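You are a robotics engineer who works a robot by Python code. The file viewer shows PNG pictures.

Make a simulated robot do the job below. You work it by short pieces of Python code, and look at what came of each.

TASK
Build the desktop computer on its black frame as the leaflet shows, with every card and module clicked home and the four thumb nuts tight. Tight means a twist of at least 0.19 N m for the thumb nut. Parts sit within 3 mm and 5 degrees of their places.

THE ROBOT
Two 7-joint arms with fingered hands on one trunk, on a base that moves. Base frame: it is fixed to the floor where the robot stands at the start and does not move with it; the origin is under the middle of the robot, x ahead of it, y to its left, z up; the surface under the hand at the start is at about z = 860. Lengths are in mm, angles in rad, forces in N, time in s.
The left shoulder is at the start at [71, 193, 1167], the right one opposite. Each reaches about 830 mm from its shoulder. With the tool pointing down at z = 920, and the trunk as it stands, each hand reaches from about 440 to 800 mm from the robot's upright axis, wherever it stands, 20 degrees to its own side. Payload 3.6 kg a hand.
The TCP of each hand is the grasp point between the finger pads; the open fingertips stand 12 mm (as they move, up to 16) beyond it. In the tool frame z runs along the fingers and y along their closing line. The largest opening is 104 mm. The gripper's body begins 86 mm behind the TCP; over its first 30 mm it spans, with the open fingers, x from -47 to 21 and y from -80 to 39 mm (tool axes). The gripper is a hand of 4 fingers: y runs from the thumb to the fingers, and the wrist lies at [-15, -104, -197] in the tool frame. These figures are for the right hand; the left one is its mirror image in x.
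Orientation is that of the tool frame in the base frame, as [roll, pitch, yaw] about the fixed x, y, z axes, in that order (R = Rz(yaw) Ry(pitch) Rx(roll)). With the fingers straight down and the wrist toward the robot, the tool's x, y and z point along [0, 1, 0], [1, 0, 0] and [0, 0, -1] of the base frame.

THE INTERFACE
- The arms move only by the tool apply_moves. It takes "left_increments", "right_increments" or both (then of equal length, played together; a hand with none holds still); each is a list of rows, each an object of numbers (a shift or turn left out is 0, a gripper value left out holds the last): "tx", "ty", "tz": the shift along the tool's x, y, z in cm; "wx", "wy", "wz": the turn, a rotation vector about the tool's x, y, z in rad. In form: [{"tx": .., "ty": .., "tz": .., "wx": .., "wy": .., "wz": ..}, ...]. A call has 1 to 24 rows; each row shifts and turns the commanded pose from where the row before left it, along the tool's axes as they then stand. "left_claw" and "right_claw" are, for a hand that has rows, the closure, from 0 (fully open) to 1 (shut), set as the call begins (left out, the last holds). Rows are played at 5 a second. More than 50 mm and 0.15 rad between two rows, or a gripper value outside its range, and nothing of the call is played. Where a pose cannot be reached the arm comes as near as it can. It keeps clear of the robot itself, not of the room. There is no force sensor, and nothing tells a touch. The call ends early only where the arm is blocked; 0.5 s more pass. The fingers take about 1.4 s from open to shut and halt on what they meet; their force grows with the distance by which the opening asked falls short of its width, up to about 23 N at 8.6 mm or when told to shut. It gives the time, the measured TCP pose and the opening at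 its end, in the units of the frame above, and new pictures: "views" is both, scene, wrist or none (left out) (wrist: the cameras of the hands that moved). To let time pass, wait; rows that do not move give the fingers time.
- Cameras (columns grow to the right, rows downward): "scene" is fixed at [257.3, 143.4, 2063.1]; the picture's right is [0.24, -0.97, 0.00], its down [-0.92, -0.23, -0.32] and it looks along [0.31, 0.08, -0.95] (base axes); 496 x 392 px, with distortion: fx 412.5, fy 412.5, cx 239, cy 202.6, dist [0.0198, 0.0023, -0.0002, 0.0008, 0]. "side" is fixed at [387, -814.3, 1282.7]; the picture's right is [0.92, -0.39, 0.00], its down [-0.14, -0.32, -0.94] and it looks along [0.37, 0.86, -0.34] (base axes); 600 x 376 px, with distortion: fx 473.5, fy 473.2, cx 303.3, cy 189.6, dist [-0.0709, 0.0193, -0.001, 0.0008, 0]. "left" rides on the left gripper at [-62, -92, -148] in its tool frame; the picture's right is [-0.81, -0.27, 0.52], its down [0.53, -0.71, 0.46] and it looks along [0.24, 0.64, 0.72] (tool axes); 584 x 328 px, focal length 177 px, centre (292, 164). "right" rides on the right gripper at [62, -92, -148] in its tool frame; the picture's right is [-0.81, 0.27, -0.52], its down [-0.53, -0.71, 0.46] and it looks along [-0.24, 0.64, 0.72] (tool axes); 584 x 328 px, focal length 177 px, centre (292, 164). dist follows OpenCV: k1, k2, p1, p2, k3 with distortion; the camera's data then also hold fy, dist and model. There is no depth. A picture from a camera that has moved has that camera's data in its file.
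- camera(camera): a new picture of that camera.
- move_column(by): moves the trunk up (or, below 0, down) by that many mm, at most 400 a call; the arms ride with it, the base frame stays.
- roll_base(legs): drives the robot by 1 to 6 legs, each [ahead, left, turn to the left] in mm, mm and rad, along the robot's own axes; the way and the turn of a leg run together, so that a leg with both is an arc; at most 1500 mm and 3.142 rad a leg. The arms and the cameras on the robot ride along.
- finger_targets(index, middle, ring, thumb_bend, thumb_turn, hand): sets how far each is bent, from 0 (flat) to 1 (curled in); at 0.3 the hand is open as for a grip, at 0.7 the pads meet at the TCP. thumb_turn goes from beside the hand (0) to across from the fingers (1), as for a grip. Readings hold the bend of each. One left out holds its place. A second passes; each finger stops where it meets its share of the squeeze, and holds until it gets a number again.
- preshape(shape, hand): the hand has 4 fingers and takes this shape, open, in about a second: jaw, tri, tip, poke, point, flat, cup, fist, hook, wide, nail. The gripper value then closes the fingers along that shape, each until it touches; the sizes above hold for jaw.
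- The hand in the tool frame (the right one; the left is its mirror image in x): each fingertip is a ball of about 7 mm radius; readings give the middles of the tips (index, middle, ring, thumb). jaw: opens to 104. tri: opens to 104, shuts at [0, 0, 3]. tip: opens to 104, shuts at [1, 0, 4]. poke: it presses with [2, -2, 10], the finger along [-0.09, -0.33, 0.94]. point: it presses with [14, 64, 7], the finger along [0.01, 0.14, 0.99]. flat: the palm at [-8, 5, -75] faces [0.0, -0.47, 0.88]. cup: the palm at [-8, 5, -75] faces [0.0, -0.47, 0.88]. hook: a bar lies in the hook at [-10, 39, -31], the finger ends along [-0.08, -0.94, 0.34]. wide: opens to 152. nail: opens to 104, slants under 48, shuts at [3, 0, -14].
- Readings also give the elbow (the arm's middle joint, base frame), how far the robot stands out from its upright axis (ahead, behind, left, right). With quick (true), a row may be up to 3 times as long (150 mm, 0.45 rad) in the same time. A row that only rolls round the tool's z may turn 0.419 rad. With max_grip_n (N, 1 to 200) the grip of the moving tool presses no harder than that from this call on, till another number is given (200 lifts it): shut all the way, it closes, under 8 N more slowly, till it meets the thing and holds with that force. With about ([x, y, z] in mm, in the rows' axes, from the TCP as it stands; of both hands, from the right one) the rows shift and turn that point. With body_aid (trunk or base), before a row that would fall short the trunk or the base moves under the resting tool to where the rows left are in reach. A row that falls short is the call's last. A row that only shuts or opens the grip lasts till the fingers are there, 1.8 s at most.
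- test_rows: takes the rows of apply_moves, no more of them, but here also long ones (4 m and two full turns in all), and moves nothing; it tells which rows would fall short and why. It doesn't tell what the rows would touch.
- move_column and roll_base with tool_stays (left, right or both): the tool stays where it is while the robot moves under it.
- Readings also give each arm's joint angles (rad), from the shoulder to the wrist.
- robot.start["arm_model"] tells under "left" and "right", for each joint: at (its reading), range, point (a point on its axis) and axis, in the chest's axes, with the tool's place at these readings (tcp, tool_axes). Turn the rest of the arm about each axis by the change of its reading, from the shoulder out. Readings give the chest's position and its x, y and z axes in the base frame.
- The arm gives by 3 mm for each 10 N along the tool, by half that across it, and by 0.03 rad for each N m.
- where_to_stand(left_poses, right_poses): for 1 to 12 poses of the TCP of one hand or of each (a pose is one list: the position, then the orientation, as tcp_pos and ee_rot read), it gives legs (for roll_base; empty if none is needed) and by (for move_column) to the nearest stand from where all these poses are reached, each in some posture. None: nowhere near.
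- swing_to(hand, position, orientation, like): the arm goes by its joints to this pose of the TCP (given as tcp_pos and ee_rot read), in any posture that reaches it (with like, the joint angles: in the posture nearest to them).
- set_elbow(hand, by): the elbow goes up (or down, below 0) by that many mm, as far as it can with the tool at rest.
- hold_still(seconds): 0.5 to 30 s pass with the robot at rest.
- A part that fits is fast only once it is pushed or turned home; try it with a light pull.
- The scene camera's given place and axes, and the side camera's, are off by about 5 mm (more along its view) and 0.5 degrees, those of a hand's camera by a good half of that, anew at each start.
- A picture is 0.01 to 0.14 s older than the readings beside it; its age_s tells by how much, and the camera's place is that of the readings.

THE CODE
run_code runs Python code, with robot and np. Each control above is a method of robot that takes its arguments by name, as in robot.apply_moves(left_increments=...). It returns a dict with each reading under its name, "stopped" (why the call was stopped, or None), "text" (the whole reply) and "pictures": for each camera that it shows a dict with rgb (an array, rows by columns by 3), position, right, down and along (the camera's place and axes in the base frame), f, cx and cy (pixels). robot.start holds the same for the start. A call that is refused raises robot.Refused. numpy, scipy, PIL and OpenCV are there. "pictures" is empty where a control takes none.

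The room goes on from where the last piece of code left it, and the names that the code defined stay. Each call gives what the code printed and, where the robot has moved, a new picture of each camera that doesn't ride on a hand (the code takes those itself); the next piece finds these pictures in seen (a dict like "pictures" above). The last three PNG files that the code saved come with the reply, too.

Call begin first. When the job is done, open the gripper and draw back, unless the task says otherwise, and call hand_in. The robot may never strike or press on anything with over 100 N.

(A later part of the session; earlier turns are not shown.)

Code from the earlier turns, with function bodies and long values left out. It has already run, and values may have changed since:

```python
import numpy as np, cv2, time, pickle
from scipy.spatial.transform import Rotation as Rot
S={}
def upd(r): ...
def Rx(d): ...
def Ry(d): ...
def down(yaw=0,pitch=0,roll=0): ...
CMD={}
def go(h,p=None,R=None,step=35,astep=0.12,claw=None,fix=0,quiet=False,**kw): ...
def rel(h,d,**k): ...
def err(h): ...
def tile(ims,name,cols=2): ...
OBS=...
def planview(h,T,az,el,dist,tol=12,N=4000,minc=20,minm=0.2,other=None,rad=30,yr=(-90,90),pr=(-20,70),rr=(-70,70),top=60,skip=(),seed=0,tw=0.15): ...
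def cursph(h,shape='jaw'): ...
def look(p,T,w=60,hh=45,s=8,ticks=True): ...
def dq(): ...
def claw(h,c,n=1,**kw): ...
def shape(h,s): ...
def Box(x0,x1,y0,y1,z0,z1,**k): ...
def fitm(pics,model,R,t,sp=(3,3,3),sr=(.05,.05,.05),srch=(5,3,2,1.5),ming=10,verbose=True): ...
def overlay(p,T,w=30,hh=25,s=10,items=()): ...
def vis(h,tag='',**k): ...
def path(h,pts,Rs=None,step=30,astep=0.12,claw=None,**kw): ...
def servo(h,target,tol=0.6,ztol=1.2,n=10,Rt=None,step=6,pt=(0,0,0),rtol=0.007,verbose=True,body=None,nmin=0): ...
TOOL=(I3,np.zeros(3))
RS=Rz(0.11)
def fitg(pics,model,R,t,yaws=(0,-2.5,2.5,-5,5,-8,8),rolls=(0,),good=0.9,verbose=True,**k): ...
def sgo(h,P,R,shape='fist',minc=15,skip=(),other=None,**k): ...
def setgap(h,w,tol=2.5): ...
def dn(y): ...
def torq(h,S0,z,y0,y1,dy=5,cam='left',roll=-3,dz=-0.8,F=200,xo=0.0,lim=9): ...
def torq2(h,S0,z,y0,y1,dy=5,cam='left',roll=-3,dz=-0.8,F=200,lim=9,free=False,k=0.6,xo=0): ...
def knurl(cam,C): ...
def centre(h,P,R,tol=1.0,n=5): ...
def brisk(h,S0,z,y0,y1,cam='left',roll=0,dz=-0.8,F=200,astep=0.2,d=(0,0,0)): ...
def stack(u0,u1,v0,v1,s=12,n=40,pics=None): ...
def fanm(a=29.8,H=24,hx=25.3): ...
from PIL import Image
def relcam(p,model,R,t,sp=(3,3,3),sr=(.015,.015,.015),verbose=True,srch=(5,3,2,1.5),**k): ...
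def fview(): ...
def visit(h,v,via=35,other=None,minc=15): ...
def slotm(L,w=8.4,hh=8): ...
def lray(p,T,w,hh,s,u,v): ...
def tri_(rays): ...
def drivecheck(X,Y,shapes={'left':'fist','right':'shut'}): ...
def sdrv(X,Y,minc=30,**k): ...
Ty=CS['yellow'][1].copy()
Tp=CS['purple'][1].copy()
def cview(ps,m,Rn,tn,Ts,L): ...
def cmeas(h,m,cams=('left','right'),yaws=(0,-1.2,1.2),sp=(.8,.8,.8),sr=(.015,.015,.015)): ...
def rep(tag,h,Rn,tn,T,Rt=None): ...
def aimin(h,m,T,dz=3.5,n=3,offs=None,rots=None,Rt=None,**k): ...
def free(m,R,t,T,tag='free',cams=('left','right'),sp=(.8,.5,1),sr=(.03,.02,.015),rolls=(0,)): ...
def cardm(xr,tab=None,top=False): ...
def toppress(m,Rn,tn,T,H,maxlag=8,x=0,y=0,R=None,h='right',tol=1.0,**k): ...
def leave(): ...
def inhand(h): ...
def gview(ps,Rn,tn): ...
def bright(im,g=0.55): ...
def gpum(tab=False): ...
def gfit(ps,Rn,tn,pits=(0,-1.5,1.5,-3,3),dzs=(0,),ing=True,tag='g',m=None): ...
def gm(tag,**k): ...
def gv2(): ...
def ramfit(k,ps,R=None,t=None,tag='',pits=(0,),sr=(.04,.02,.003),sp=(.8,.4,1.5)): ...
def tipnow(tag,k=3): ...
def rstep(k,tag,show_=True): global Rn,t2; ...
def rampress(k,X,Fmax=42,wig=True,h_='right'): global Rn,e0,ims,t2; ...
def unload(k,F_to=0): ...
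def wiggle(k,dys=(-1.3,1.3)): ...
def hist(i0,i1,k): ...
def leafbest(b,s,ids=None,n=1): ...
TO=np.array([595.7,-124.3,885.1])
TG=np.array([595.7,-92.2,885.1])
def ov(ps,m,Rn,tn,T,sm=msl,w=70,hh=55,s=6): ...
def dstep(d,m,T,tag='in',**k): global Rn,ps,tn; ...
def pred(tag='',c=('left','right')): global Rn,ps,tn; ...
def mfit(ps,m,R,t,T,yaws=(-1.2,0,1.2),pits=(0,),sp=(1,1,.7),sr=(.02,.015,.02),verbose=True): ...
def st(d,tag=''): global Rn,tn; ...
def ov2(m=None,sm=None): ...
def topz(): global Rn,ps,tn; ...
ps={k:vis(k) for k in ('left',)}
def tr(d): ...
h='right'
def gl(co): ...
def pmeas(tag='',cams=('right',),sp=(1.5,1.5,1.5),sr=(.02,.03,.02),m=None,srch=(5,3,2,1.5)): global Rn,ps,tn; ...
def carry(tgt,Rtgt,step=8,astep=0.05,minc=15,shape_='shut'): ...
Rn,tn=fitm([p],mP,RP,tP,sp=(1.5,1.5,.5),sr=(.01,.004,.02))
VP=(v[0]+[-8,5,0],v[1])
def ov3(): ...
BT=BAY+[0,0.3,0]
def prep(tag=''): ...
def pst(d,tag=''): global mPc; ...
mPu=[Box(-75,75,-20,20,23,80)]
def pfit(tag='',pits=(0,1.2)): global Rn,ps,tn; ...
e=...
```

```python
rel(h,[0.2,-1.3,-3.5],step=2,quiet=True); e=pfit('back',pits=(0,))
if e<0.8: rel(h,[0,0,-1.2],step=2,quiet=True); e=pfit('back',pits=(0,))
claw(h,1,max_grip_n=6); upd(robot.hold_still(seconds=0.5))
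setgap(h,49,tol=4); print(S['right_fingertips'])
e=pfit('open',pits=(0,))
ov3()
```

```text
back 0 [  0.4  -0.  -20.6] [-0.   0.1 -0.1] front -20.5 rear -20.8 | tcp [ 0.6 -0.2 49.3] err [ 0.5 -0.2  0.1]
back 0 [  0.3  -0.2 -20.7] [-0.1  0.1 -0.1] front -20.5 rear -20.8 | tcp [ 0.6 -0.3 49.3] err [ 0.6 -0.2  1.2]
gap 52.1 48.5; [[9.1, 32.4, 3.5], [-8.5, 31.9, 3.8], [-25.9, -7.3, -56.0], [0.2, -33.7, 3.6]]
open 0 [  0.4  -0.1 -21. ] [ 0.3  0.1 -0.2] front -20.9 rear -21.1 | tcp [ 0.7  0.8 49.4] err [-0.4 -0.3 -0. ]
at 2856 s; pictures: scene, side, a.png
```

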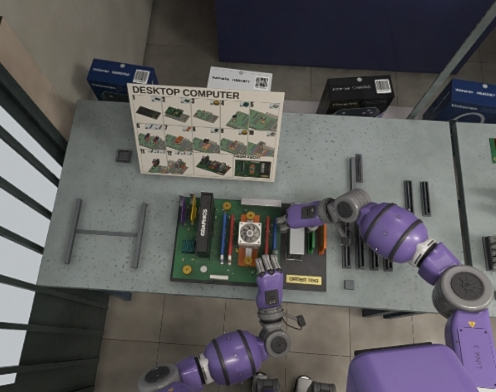

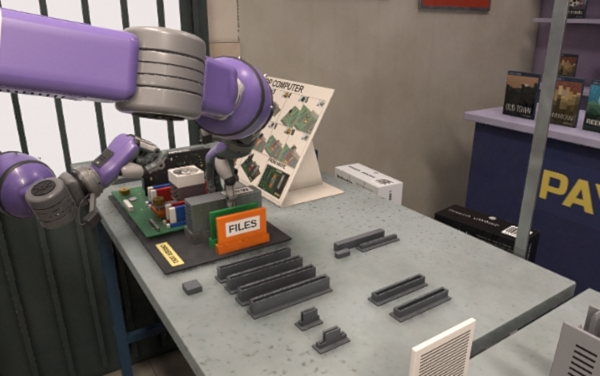

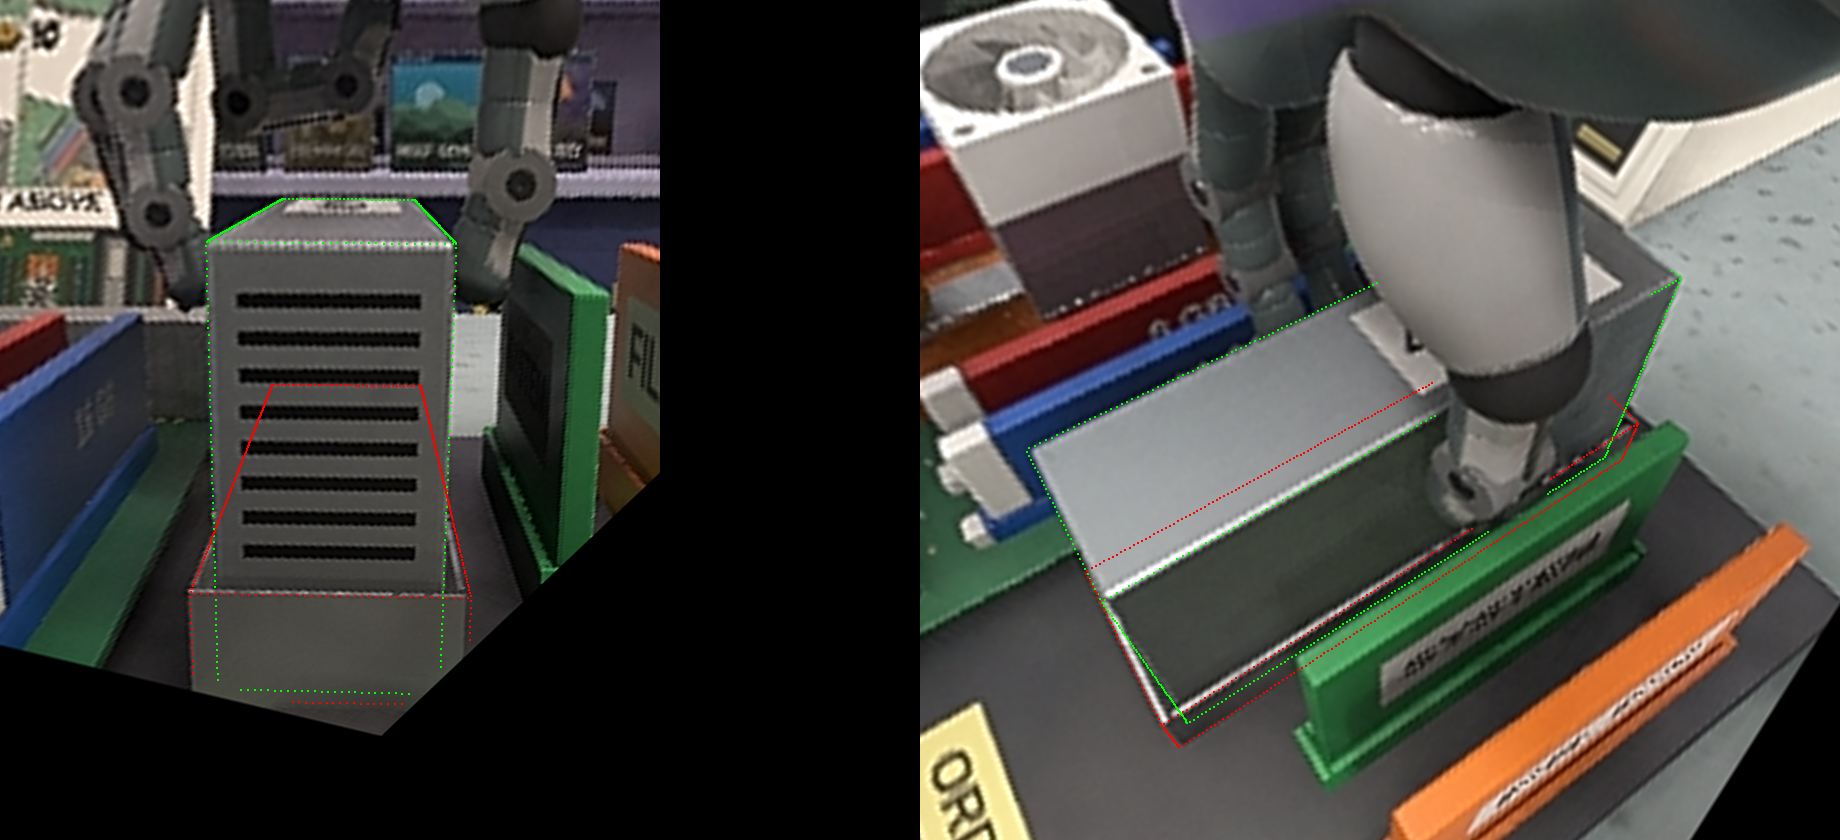

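```python
GRIP=(CMD[h][0].copy(),CMD[h][1].copy())
OBS['psu3']=(519,672,-65,-23,860,951)
rel(h,[0,0,34],step=6,quiet=True)
claw(h,1,max_grip_n=10); upd(robot.hold_still(seconds=0.5))
servo(h,BT+[0,0,59.5+16],body=TOOL,Rt=down(90),tol=1.5,ztol=2,n=2,rtol=0.02); e0z=err(h)[2]
rel(h,[0,0,-5],step=2.5,quiet=True)
for i in range(14):
    F_=(err(h)[2]-e0z)*3.3
    if F_>55: break
    dz_=-3 if F_<35 else -1.8
    r=rel(h,[0,0.27*dz_ if F_>3 else 0,dz_],step=2,quiet=True); print(round((err(h)[2]-e0z)*3.3),err(h)[:3],r['stopped'],np.array(S['right_fingertips'])[[0,1,3]].tolist())
    if r['stopped']: break
upd(robot.hold_still(seconds=1.0)); e=pfit('hold',pits=(0,))
ov3()
rel(h,[0,0.27*(e-e0z),e-e0z],step=3,quiet=True); rel(h,[0,0,16],step=5,quiet=True); e=pfit('off',pits=(0,))
```

```text
servo 3 [-1.7  0.5  8.6] [ 1.8  0.7 -0.7] [ 1.4 -0.8  0.8] rot [-0. -1. -2.]
11 [-1.1 -2.7  3.4] None [[8.3, 1.8, 3.6], [-7.7, 2.3, 3.4], [0.3, -5.0, 1.5]]
21 [-1.  -1.9  6.3] None [[7.9, 1.8, 4.0], [-7.7, 2.3, 3.4], [0.3, -5.0, 1.5]]
33 [-0.8  0.9 10.1] None [[7.9, 1.8, 4.0], [-7.7, 2.3, 3.4], [0.3, -5.0, 1.5]]
43 [-0.8  1.7 13. ] None [[7.9, 1.8, 4.0], [-7.7, 2.3, 3.4], [0.3, -5.0, 1.5]]
49 [-0.7  2.1 14.8] None [[7.9, 1.8, 4.0], [-7.7, 2.3, 3.4], [0.3, -5.0, 1.5]]
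55 [-0.6  2.7 16.6] None [[7.9, 1.8, 4.0], [-7.8, 0.5, 2.9], [0.3, -5.0, 1.5]]
61 [-0.7  3.3 18.4] None [[7.9, 1.2, 3.0], [-7.8, 0.5, 2.9], [0.3, -5.0, 1.5]]
hold 0 [  0.3  -0.3 -20.8] [-0.1  0.3 -0. ] front -20.4 rear -21.2 | tcp [-1.  -0.8 71.2] err [-0.7  3.3 18.4]
off 0 [  0.3  -0.4 -21. ] [-0.3  0.  -0.1] front -20.9 rear -21.0 | tcp [-2.2 -1.2 87. ] err [-2.3 -1.  -0.6]
at 2871 s; pictures: scene, side, a.png
```

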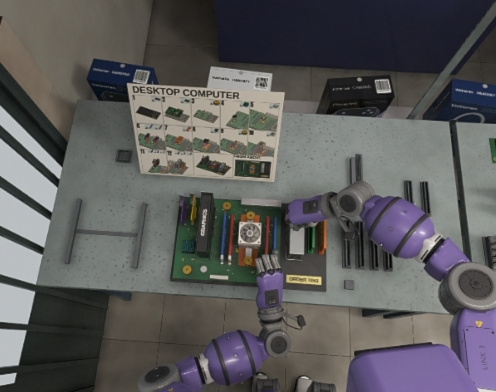

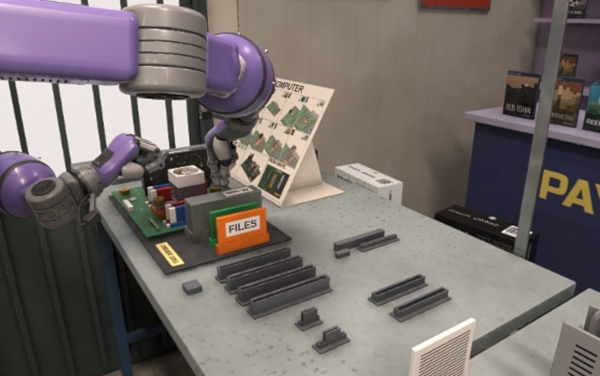

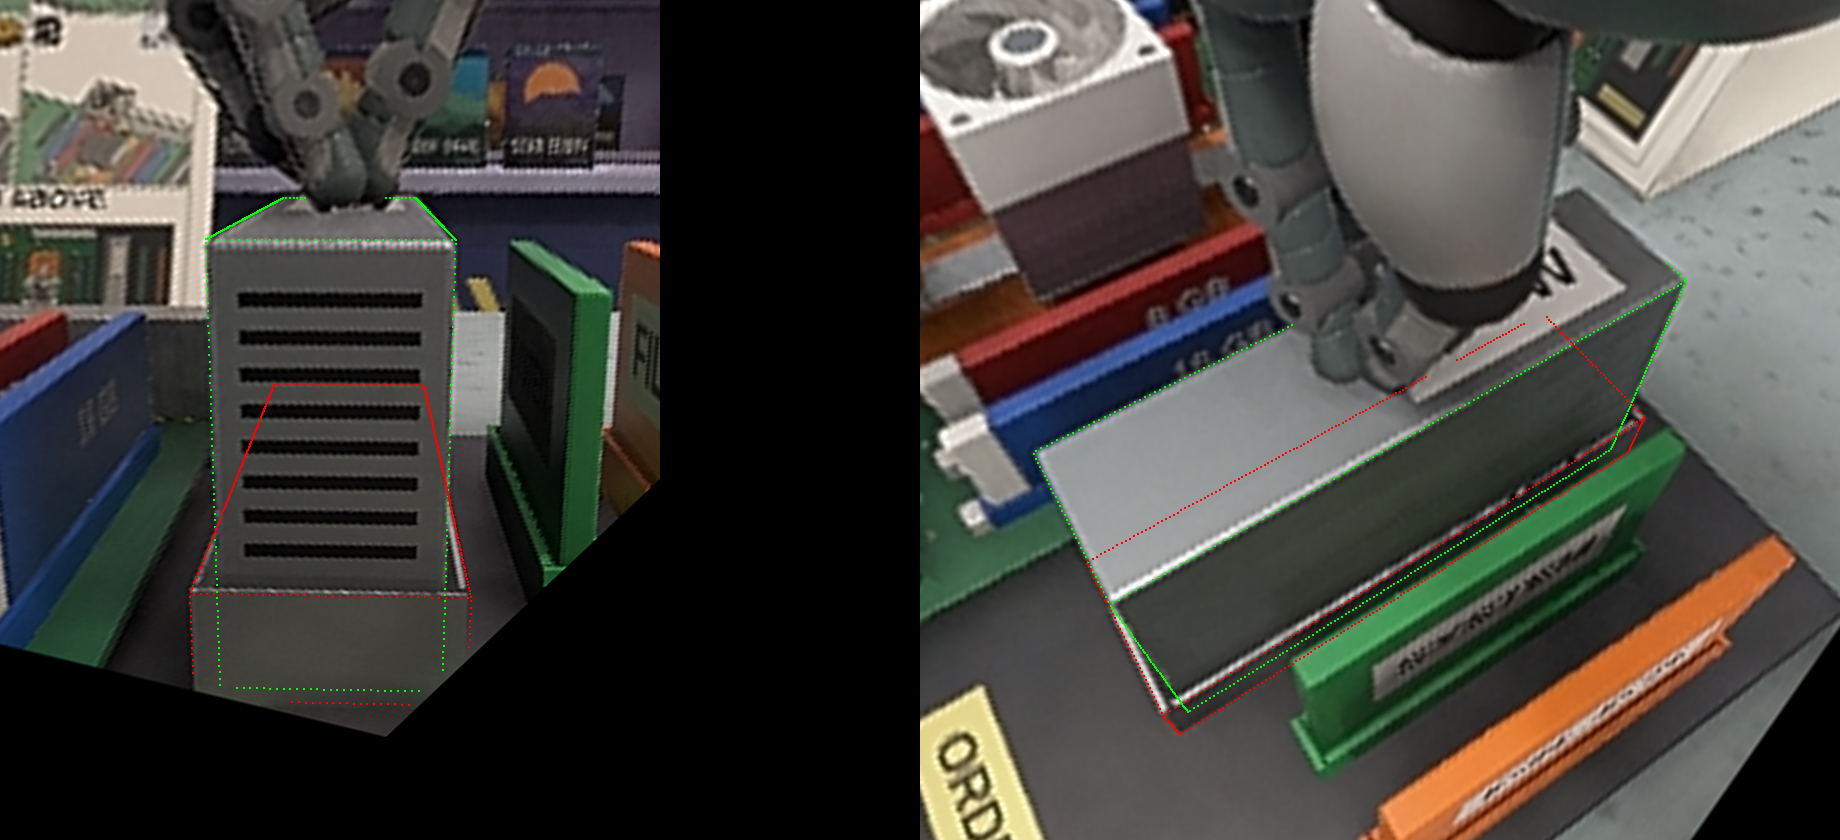

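```python
setgap(h,51,tol=3)
servo(h,BT+[0,0.5,59.5+14],body=TOOL,Rt=down(90),tol=1.0,ztol=2,n=3,rtol=0.02)
rel(h,[0,0,-20.5],step=4,quiet=True); e=pfit('straddle',pits=(0,))
claw(h,1,max_grip_n=14); upd(robot.hold_still(seconds=0.5)); e=pfit('grip',pits=(0,)); e0z=e
for i in range(5):
    rel(h,[0,0.3,1.3],step=2,quiet=True); e=pfit('pull',pits=(0,))
    if e<e0z-3.3 or tn[2]-BT[2]>-19.6: break
ov3()
```

```text
gap 51.4 50.4; servo 2 [-2.3 -1.7 14. ] [ 0.7 -0.5 -0.5] rot [-0.  0.  7.]
straddle 0 [  0.5  -0.2 -21.2] [-0.   0.1 -0.1] front -21.1 rear -21.3 | tcp [ 2.4  0.9 51.7] err [-1.  -1.2 -1.7]
grip 0 [  0.6  -0.3 -21.1] [-0.2  0.  -0. ] front -21.0 rear -21.2 | tcp [ 2.6  1.  52.3] err [-0.9 -1.3 -1.3]
pull 0 [  0.6  -0.3 -21.1] [-0.2  0.1 -0. ] front -21.0 rear -21.2 | tcp [ 2.9  1.4 52. ] err [ 0.2 -1.4 -1.8]
pull 0 [  0.6  -0.1 -21.2] [-0.   0.1 -0.1] front -21.1 rear -21.3 | tcp [ 2.8  1.2 52. ] err [ 0.1 -1.8 -2.7]
pull 0 [  0.6  -0.2 -21.1] [-0.   0.1 -0. ] front -21.0 rear -21.2 | tcp [ 1.4  0.4 53.2] err [-0.5 -1.9 -4.6]
pull 0 [  0.4   0.  -18.6] [-1.   0.7 -0. ] front -17.8 rear -19.5 | tcp [ 2.   1.7 54.4] err [-0.4 -1.2 -2.5]
at 2879 s; pictures: scene, side, a.png
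```

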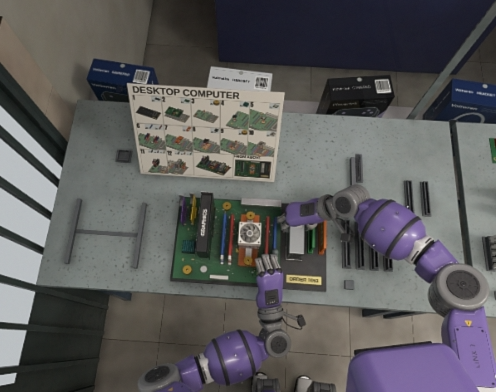

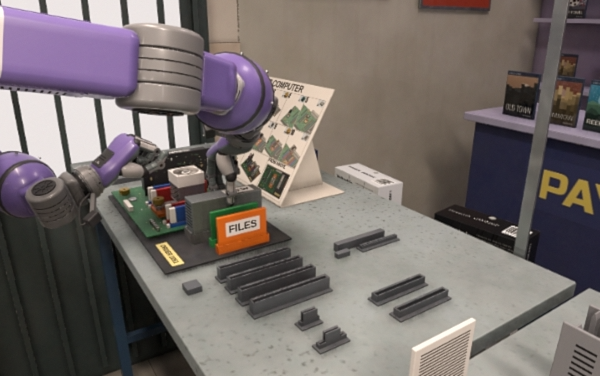

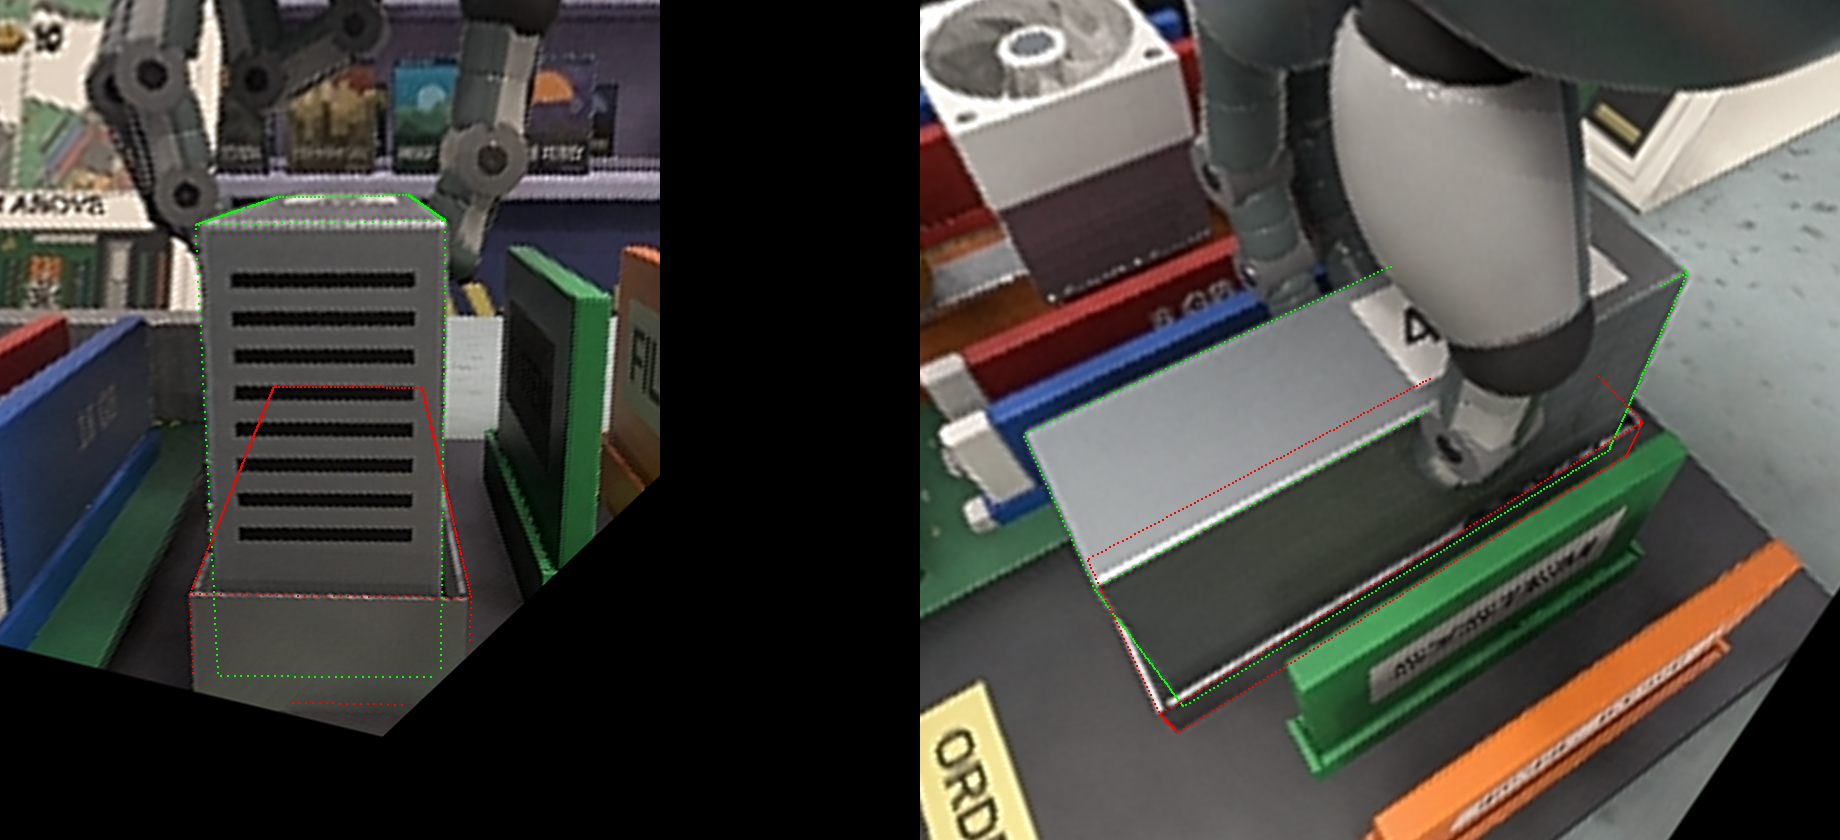

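```python
rel(h,[0,-1.5,-4.5],step=2,quiet=True); e=pfit('back',pits=(0,))
if tn[2]-BT[2]>-20.4: rel(h,[0,-0.3,-1.5],step=2,quiet=True); e=pfit('back',pits=(0,))
claw(h,1,max_grip_n=6); upd(robot.hold_still(seconds=0.5))
setgap(h,49,tol=4); e=pfit('open',pits=(0,))
rel(h,[0,0,32],step=6,quiet=True)
claw(h,1,max_grip_n=10); upd(robot.hold_still(seconds=0.5))
servo(h,BT+[0,0,59.5+16],body=TOOL,Rt=down(90),tol=1.5,ztol=2,n=2,rtol=0.02); e0z=np.clip(err(h)[2],-1,1)
def pushto(Fw,fn=None):
    for i in range(16):
        F_=(err(h)[2]-e0z)*3.3
        if F_>Fw-3: break
        dz_=-min(3,max(1,(Fw-F_)/3.3))
        r=rel(h,[0,0.27*dz_ if F_>3 else 0,dz_],step=2,quiet=True)
        if r['stopped']: print(r['stopped']); break
    print('F',round((err(h)[2]-e0z)*3.3))
def easeto(Fw):
    dz_=(err(h)[2]-e0z)-Fw/3.3; rel(h,[0,0.27*dz_,dz_],step=3,quiet=True); print('F',round((err(h)[2]-e0z)*3.3))
def rub(fn,a=2.5):
    for d_ in (a,-2*a,a):
        rel(h,[0,d_,0],step=2.5,quiet=True); fn('rub%+.0f'%d_)
rel(h,[0,0,-4],step=2.5,quiet=True); pushto(12)
fP=lambda t_:pfit(t_,pits=(0,))
rub(fP)
pushto(60); upd(robot.hold_still(seconds=1.0)); fP('hold'); easeto(12)
rub(fP)
```

```text
back 0 [  0.6   0.3 -21.1] [-0.  0. -0.] front -21.1 rear -21.1 | tcp [ 3.   2.8 52. ] err [ 0.3  0.4 -1.1]
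gap 50.4 49.2; open 0 [  0.5   0.3 -21.1] [-0.1  0.  -0. ] front -21.1 rear -21.2 | tcp [ 4.5  0.8 54.4] err [ 1.9 -0.7  0.5]
servo 2 [1.7 2.6 8.4] [ 0. -1. -1.] rot [-1. -1. -1.]
F 11
rub+2 0 [  0.3   0.4 -21.2] [-0.1  0.1 -0.1] front -21.0 rear -21.4 | tcp [-0.9  0.6 71.8] err [-0.9 -1.4  2.4]
rub-5 0 [  0.5   0.3 -21.2] [-0.2  0.1 -0.1] front -21.0 rear -21.4 | tcp [-1.5 -4.6 70.7] err [-1.   0.5  1.2]
rub+2 0 [  0.4   0.3 -21.2] [ 0.   0.2 -0.1] front -21.0 rear -21.4 | tcp [-0.2 -0.5 70.3] err [-0.6 -0.3  0.4]
F 60
hold 0 [  0.3   0.5 -21. ] [ 0.   0.3 -0.1] front -20.6 rear -21.3 | tcp [ 1.  -1.6 70.4] err [-0.2  4.2 17.2]
F 15
rub+2 0 [  0.2   0.9 -20.8] [ 0.3  0.3 -0.2] front -20.5 rear -21.1 | tcp [ 1.1  0.1 71.1] err [ 0.8 -0.4  4.5]
rub-5 0 [  0.2   0.5 -20.9] [ 0.2  0.2 -0.2] front -20.6 rear -21.2 | tcp [ 0.2 -2.1 72.7] err [0.2 2.9 5. ]
rub+2 0 [ -0.    0.  -20.6] [-0.   0.4  0. ] front -20.0 rear -21.1 | tcp [ 2.1  1.2 70.1] err [1.8 2.1 4.9]
at 2901 s; pictures: scene, side
```

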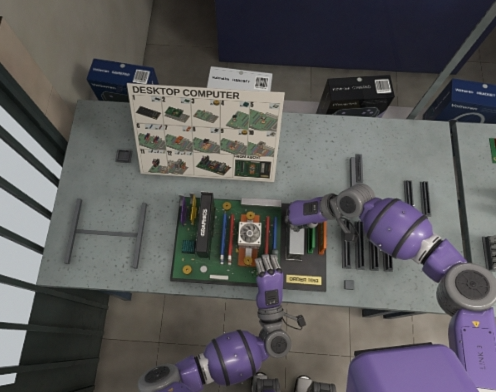

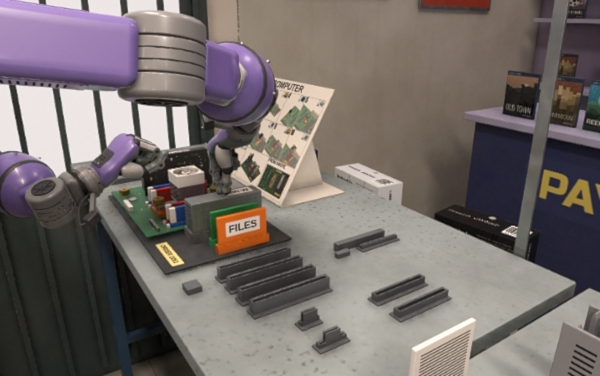

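```python
easeto(0); rel(h,[0,0,18],step=5,quiet=True); fP('off')
for TT in (TG,TO):
    oth=cursph('left','fist')
    go(h,np.r_[CMD[h][0][:2],975],quiet=True)
    sgo(h,np.r_[TT[:2],975],down(90),'fist',minc=5,other=oth,step=12)
    servo(h,TT+[0,1.0,54+17],body=TOOL,Rt=down(90),tol=0.9,ztol=2,n=3,rtol=0.02); e0z=np.clip(err(h)[2],-1,1)
    rel(h,[0,0,-4],step=2.5,quiet=True); pushto(30); upd(robot.hold_still(seconds=0.5)); topz(); print(S['right_fingertips'])
    ov2(); Image.open('a.png').save('g.png' if TT is TG else 'o.png')
    easeto(0); rel(h,[0,0,20],step=5,quiet=True); topz()
```

```text
F 5
off 0 [  0.1   0.  -20.3] [-0.1  0.2 -0. ] front -20.0 rear -20.5 | tcp [ 0.1 -0.5 91.4] err [-0.8  0.2  0.6]
servo 3 [ 1.4 -2.  19.6] [-0.8 -0.4  1.9] [ 0.4  0.7 -1.2] rot [4. 1. 2.]
F 30
  fit [ -0.    0.1 -16.6] [-0.6 -0.  -0.4] 0.47 tcp [-2.   1.5 63. ] err [-0.5  3.4  9.4]
[[8.2, 0.0, 3.1], [-9.0, 1.1, 1.9], [-24.8, -5.3, -65.1], [-0.1, -6.4, 2.7]]
F -2
  fit [  0.2   0.2 -16.7] [-0.5 -0.1 -0.4] 0.57 tcp [ 0.2 -1.3 85.1] err [ 0.1 -2.2  2. ]
servo 4 [-2.   2.7 -1.8] [2.9 0.1 0.9] [-0.3 -1.1  2.9] rot [-1.  2.  3.]
F 30
  fit [ -0.2  -0.2 -16.4] [-1.2 -0.2 -0.4] 0.35 tcp [ 1.   2.6 61.7] err [-0.5  4.1 10. ]
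[[7.8, -0.1, 2.5], [-9.5, 1.0, 2.2], [-24.7, -4.5, -65.0], [-1.5, -5.1, 2.1]]
F 2
  fit [ -0.2  -0.4 -16.2] [-0.5 -0.2 -0.4] 0.34 tcp [ 0.  -0.2 81.9] err [ 0.2 -0.7  0.7]
at 2924 s; pictures: scene, side, g.png, a.png, o.png
```

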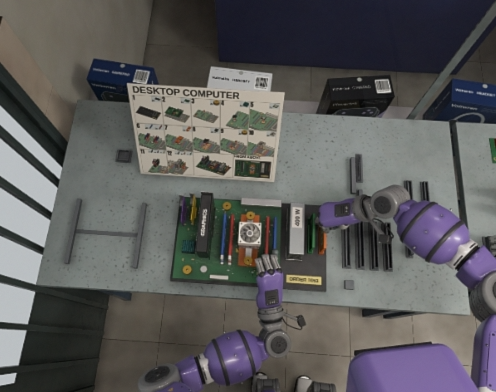

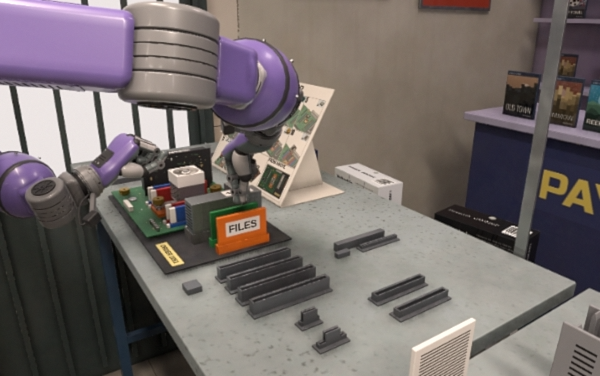

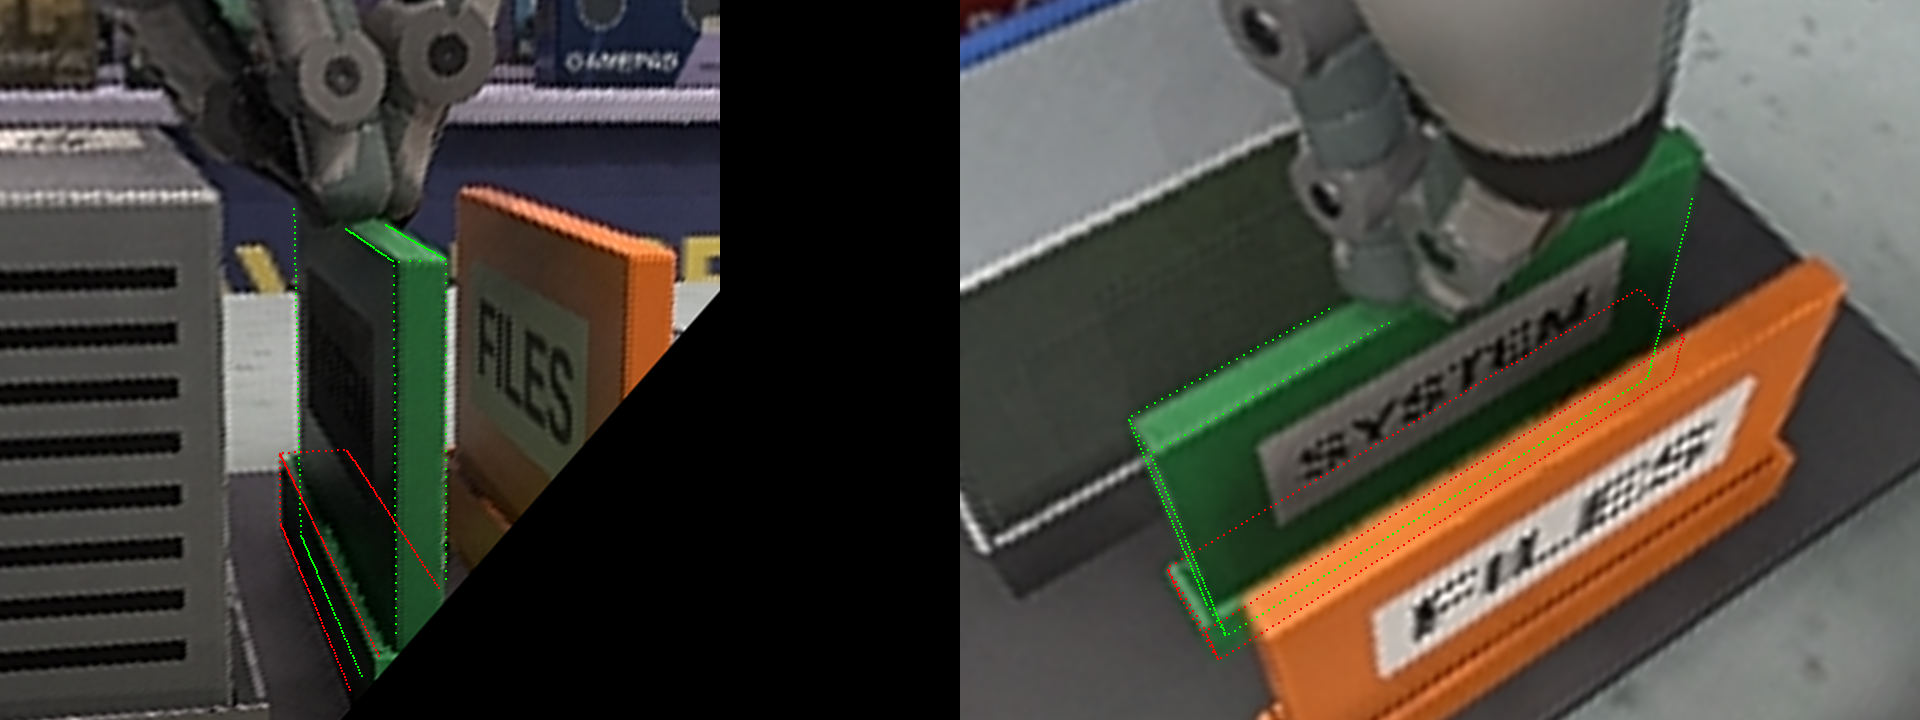

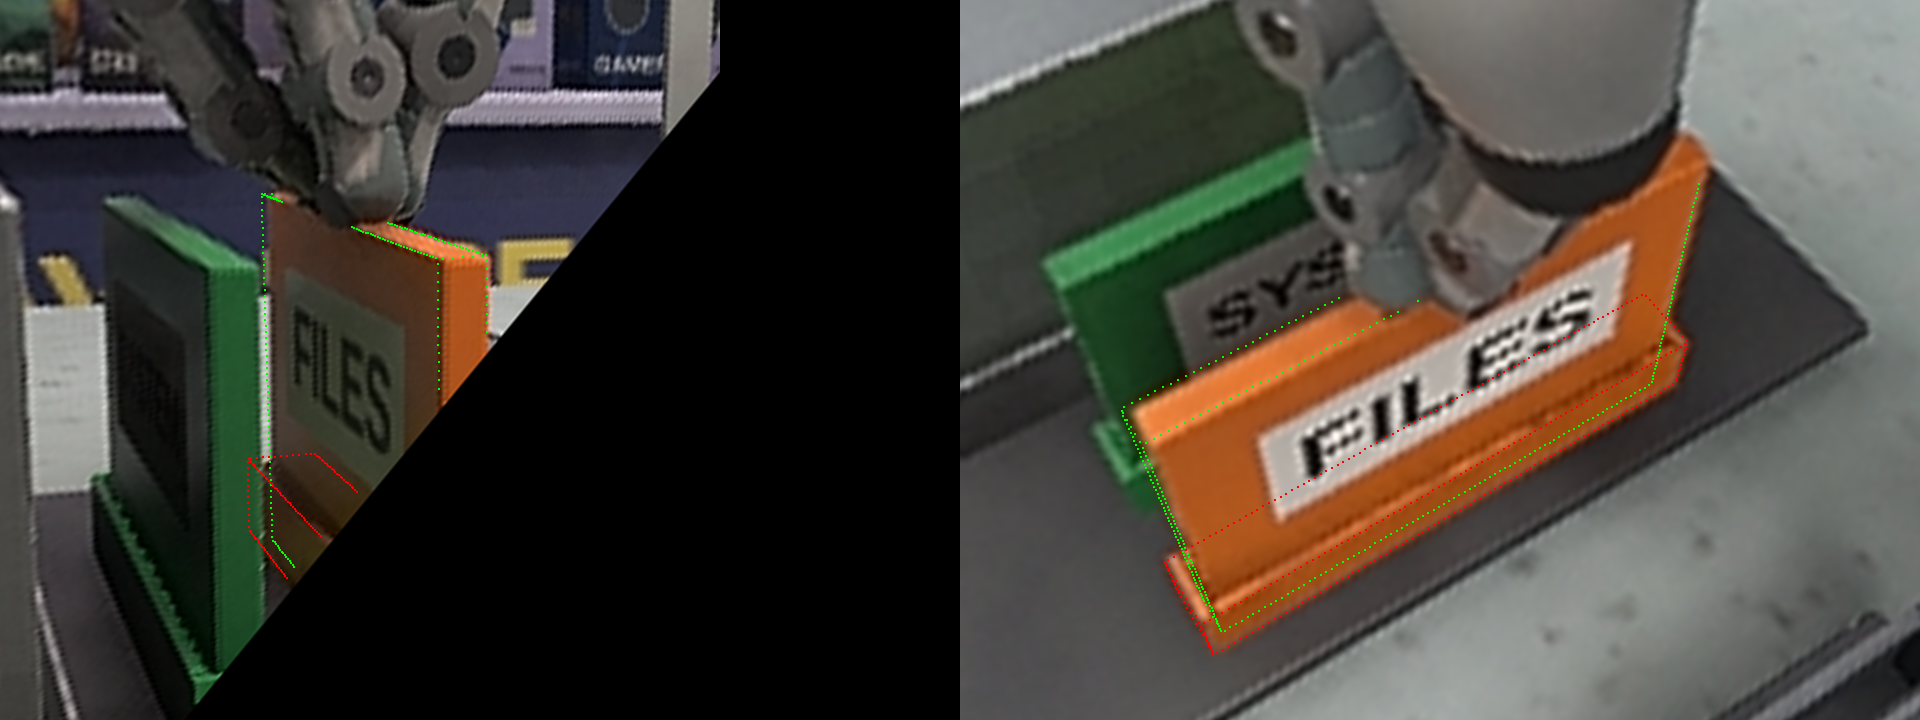

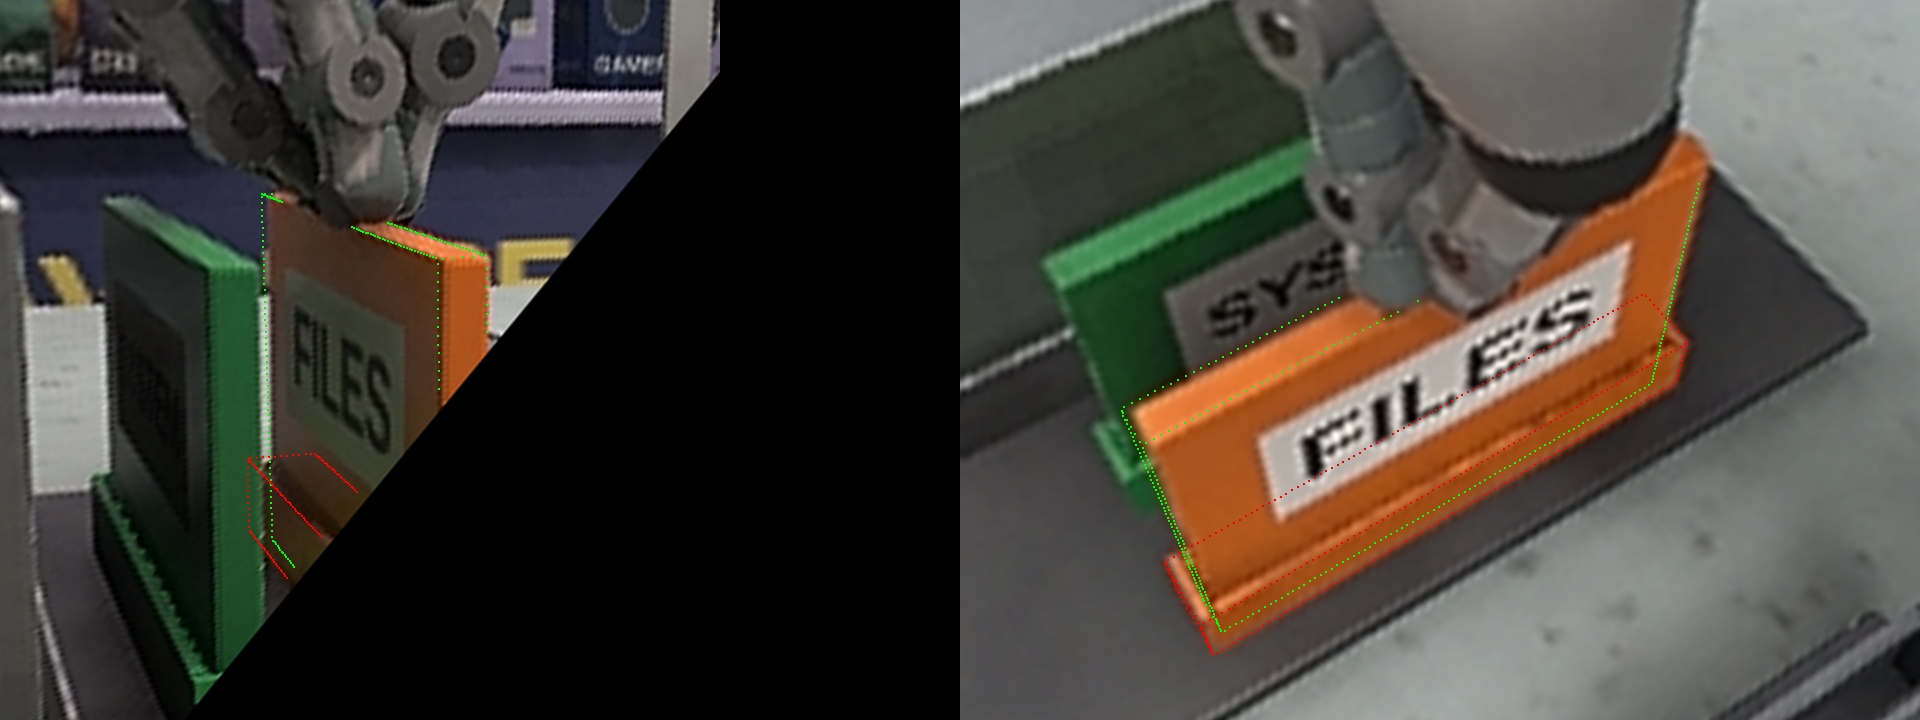

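```python
sgo('right',np.r_[CMD['right'][0][:2],1050],down(90),'shut',minc=5,step=20)
sgo('right',np.array([560,-260,1060.]),down(70,10),'shut',minc=25)
shape('right','fist')
FV=[vis('left')]
sgo('left',VP[0]+[8,40,70],VP[1],minc=20,other=cursph('right','fist')); FV.append(vis('left'))
for T_,az,el,d in [([570,150,900.],180,65,(230,330)),([580,260,915.],170,35,(170,260))]:
    try:
        v=planview('left',np.array(T_),az,el,d,rad=130,minc=40,other=cursph('right','fist'))
        FV.append(visit('left',v,other=cursph('right','fist')))
    except Exception as ex: print(az,el,repr(ex))
for k in range(4): ramfit(k,FV,tag='final',pits=(0,))
tile([look(FV[2],[570,130,900],220,150,2),look(FV[-1],[580,240,915],110,75,4)],'a.png',2)
```

```text
view left res 0.97 [ 622.  207. 1026.] [-18.   11.9  19.3] q [ 1.15  1.14 -1.05  1.87  0.61 -0.9   0.51] clear (48.6, 'gpuin')
n 83 [ 478.  141. 1126.]
view left res 1.16 [613. 323. 993.] [-24.   37.4  17.9] q [ 0.3   1.2  -0.34  1.57 -0.15  0.04  1.07] clear (54.9, 'pur')
n 104 [ 434.  287. 1035.]
final ram 0 [ 0.1 -0.  -5.4] rot [-0.5 -0.1  0.1] front -5.5 rear -5.3 sc 0.58
final ram 1 [ 0.  -0.  -4.5] rot [-0.  -0.2 -0.1] front -4.8 rear -4.3 sc 0.55
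final ram 2 [ 0.7  0.3 -6.3] rot [-2.1  0.4  0.1] front -5.9 rear -6.7 sc 0.33
final ram 3 [ 0.2  0.9 -5.6] rot [-1.9 -0.1  0.1] front -5.7 rear -5.5 sc 0.73
at 2933 s; pictures: scene, side, a.png
```

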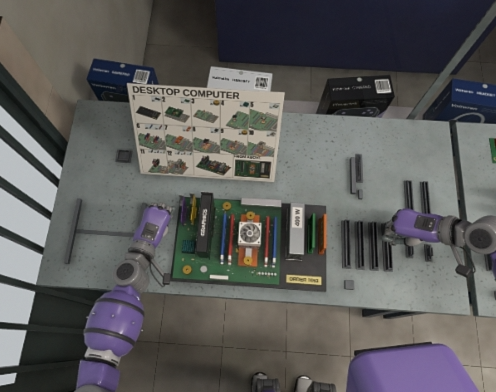

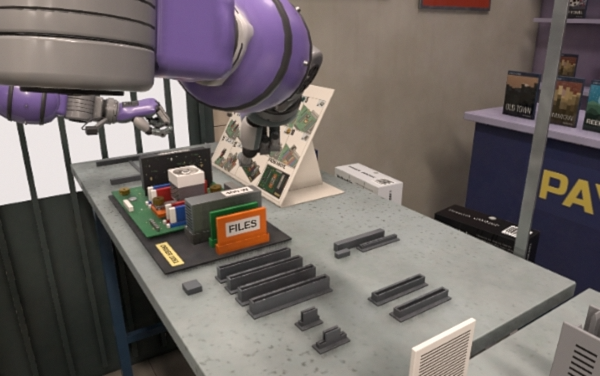

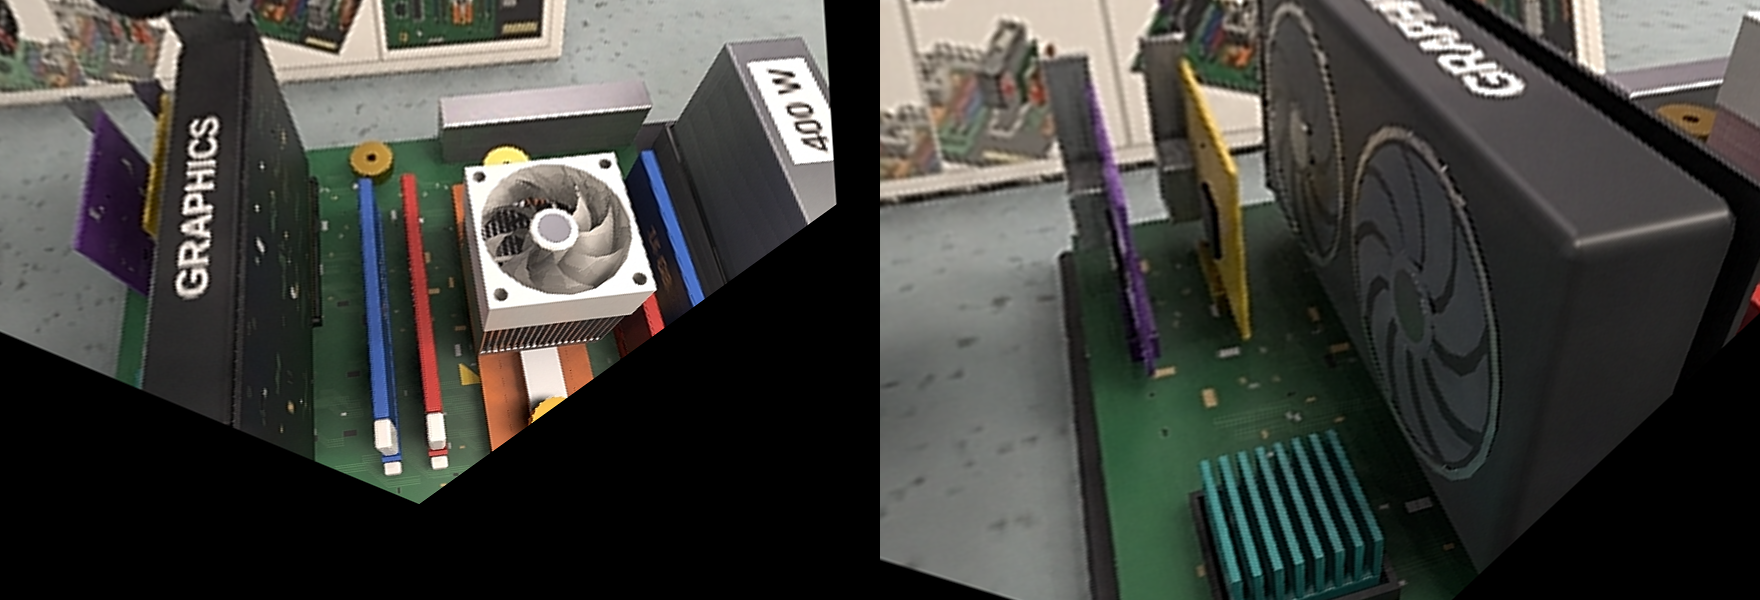

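```python
oth=cursph('right','fist')
v=planview('left',np.array([620,270,915.]),172,18,(150,230),rad=50,minc=35,other=oth); pk=visit('left',v,other=oth)
mC=cardm(35.5)
for nm,T_ in (('yellow',Ty),('purple',Tp)):
    for r0_ in (-2.5,0,2.5):
        R_,t_=fitg([pk,FV[-1]],mC,Rx(r0_)@RS,T_+[0,0,-6.8],yaws=(0,),sp=(.5,.3,1),sr=(.04,.005,.005),verbose=False)
        print(nm,r0_,(t_-T_).round(1),Rot.from_matrix(R_@RS.T).as_rotvec(degrees=True).round(1),round(LASTSC,2))
im1=overlay(pk,[610,265,915],55,45,8,[(mC,RS,Ty+[0,0,-6.8]),(mC,RS,Tp+[0,0,-6.8])])
v=planview('left',np.array([520,148,905.]),185,15,(120,190),rad=45,minc=30,other=oth); pk2=visit('left',v,other=oth)
its=[]
for k in range(3):
    R_,t_,m_=ramfit(k,[pk2],tag='front',pits=(0,),sr=(.03,.004,.002),sp=(.3,.4,1)); its.append((m_,R_,t_))
tile([im1,overlay(pk2,[520,140,905],55,45,8,its[:2])],'a.png',2)
```

```text
view left res 1.56 [630. 399. 943.] [ 3.8 51.9 10.6] q [ 0.32  0.59  0.17  1.26 -0.33  0.13  0.78] clear (39.1, 'board')
n 109 [472. 300. 952.]
yellow -2.5 [ 0.4  0.2 -6.8] [-0.1  0.1 -0.9] 0.64
yellow 0 [ 0.3 -0.2 -6.8] [-0.   0.2 -0.3] 0.65
yellow 2.5 [-0.2 -0.3 -6.8] [0.5 0.  0.4] 0.57
purple -2.5 [-0.1  0.  -6.6] [-0.7  0.1 -0.2] 0.72
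purple 0 [-0.1  0.  -6.8] [-0.  -0.   0.4] 0.73
purple 2.5 [-0.1 -0.  -6.8] [-0.1 -0.   0.4] 0.72
view left res 1.46 [ 489.  206. 1023.] [-23.5  69.7  47. ] q [-0.2   0.03  0.21  2.04  0.38  0.35 -0.56] clear (41.9, 'gpuin')
n 48 [350. 101. 958.]
front ram 0 [ 0.1 -0.2 -6. ] rot [ 0.9 -0.   0.1] front -6.1 rear -6.0 sc 0.53
front ram 1 [ 0.1  0.1 -5.9] rot [ 0.4 -0.1  0.1] front -6.0 rear -5.9 sc 0.58
front ram 2 [ 0.   0.1 -6.9] rot [-1.7 -0.  -0. ] front -6.9 rear -6.9 sc 0.67
at 2940 s; pictures: scene, side, a.png
```

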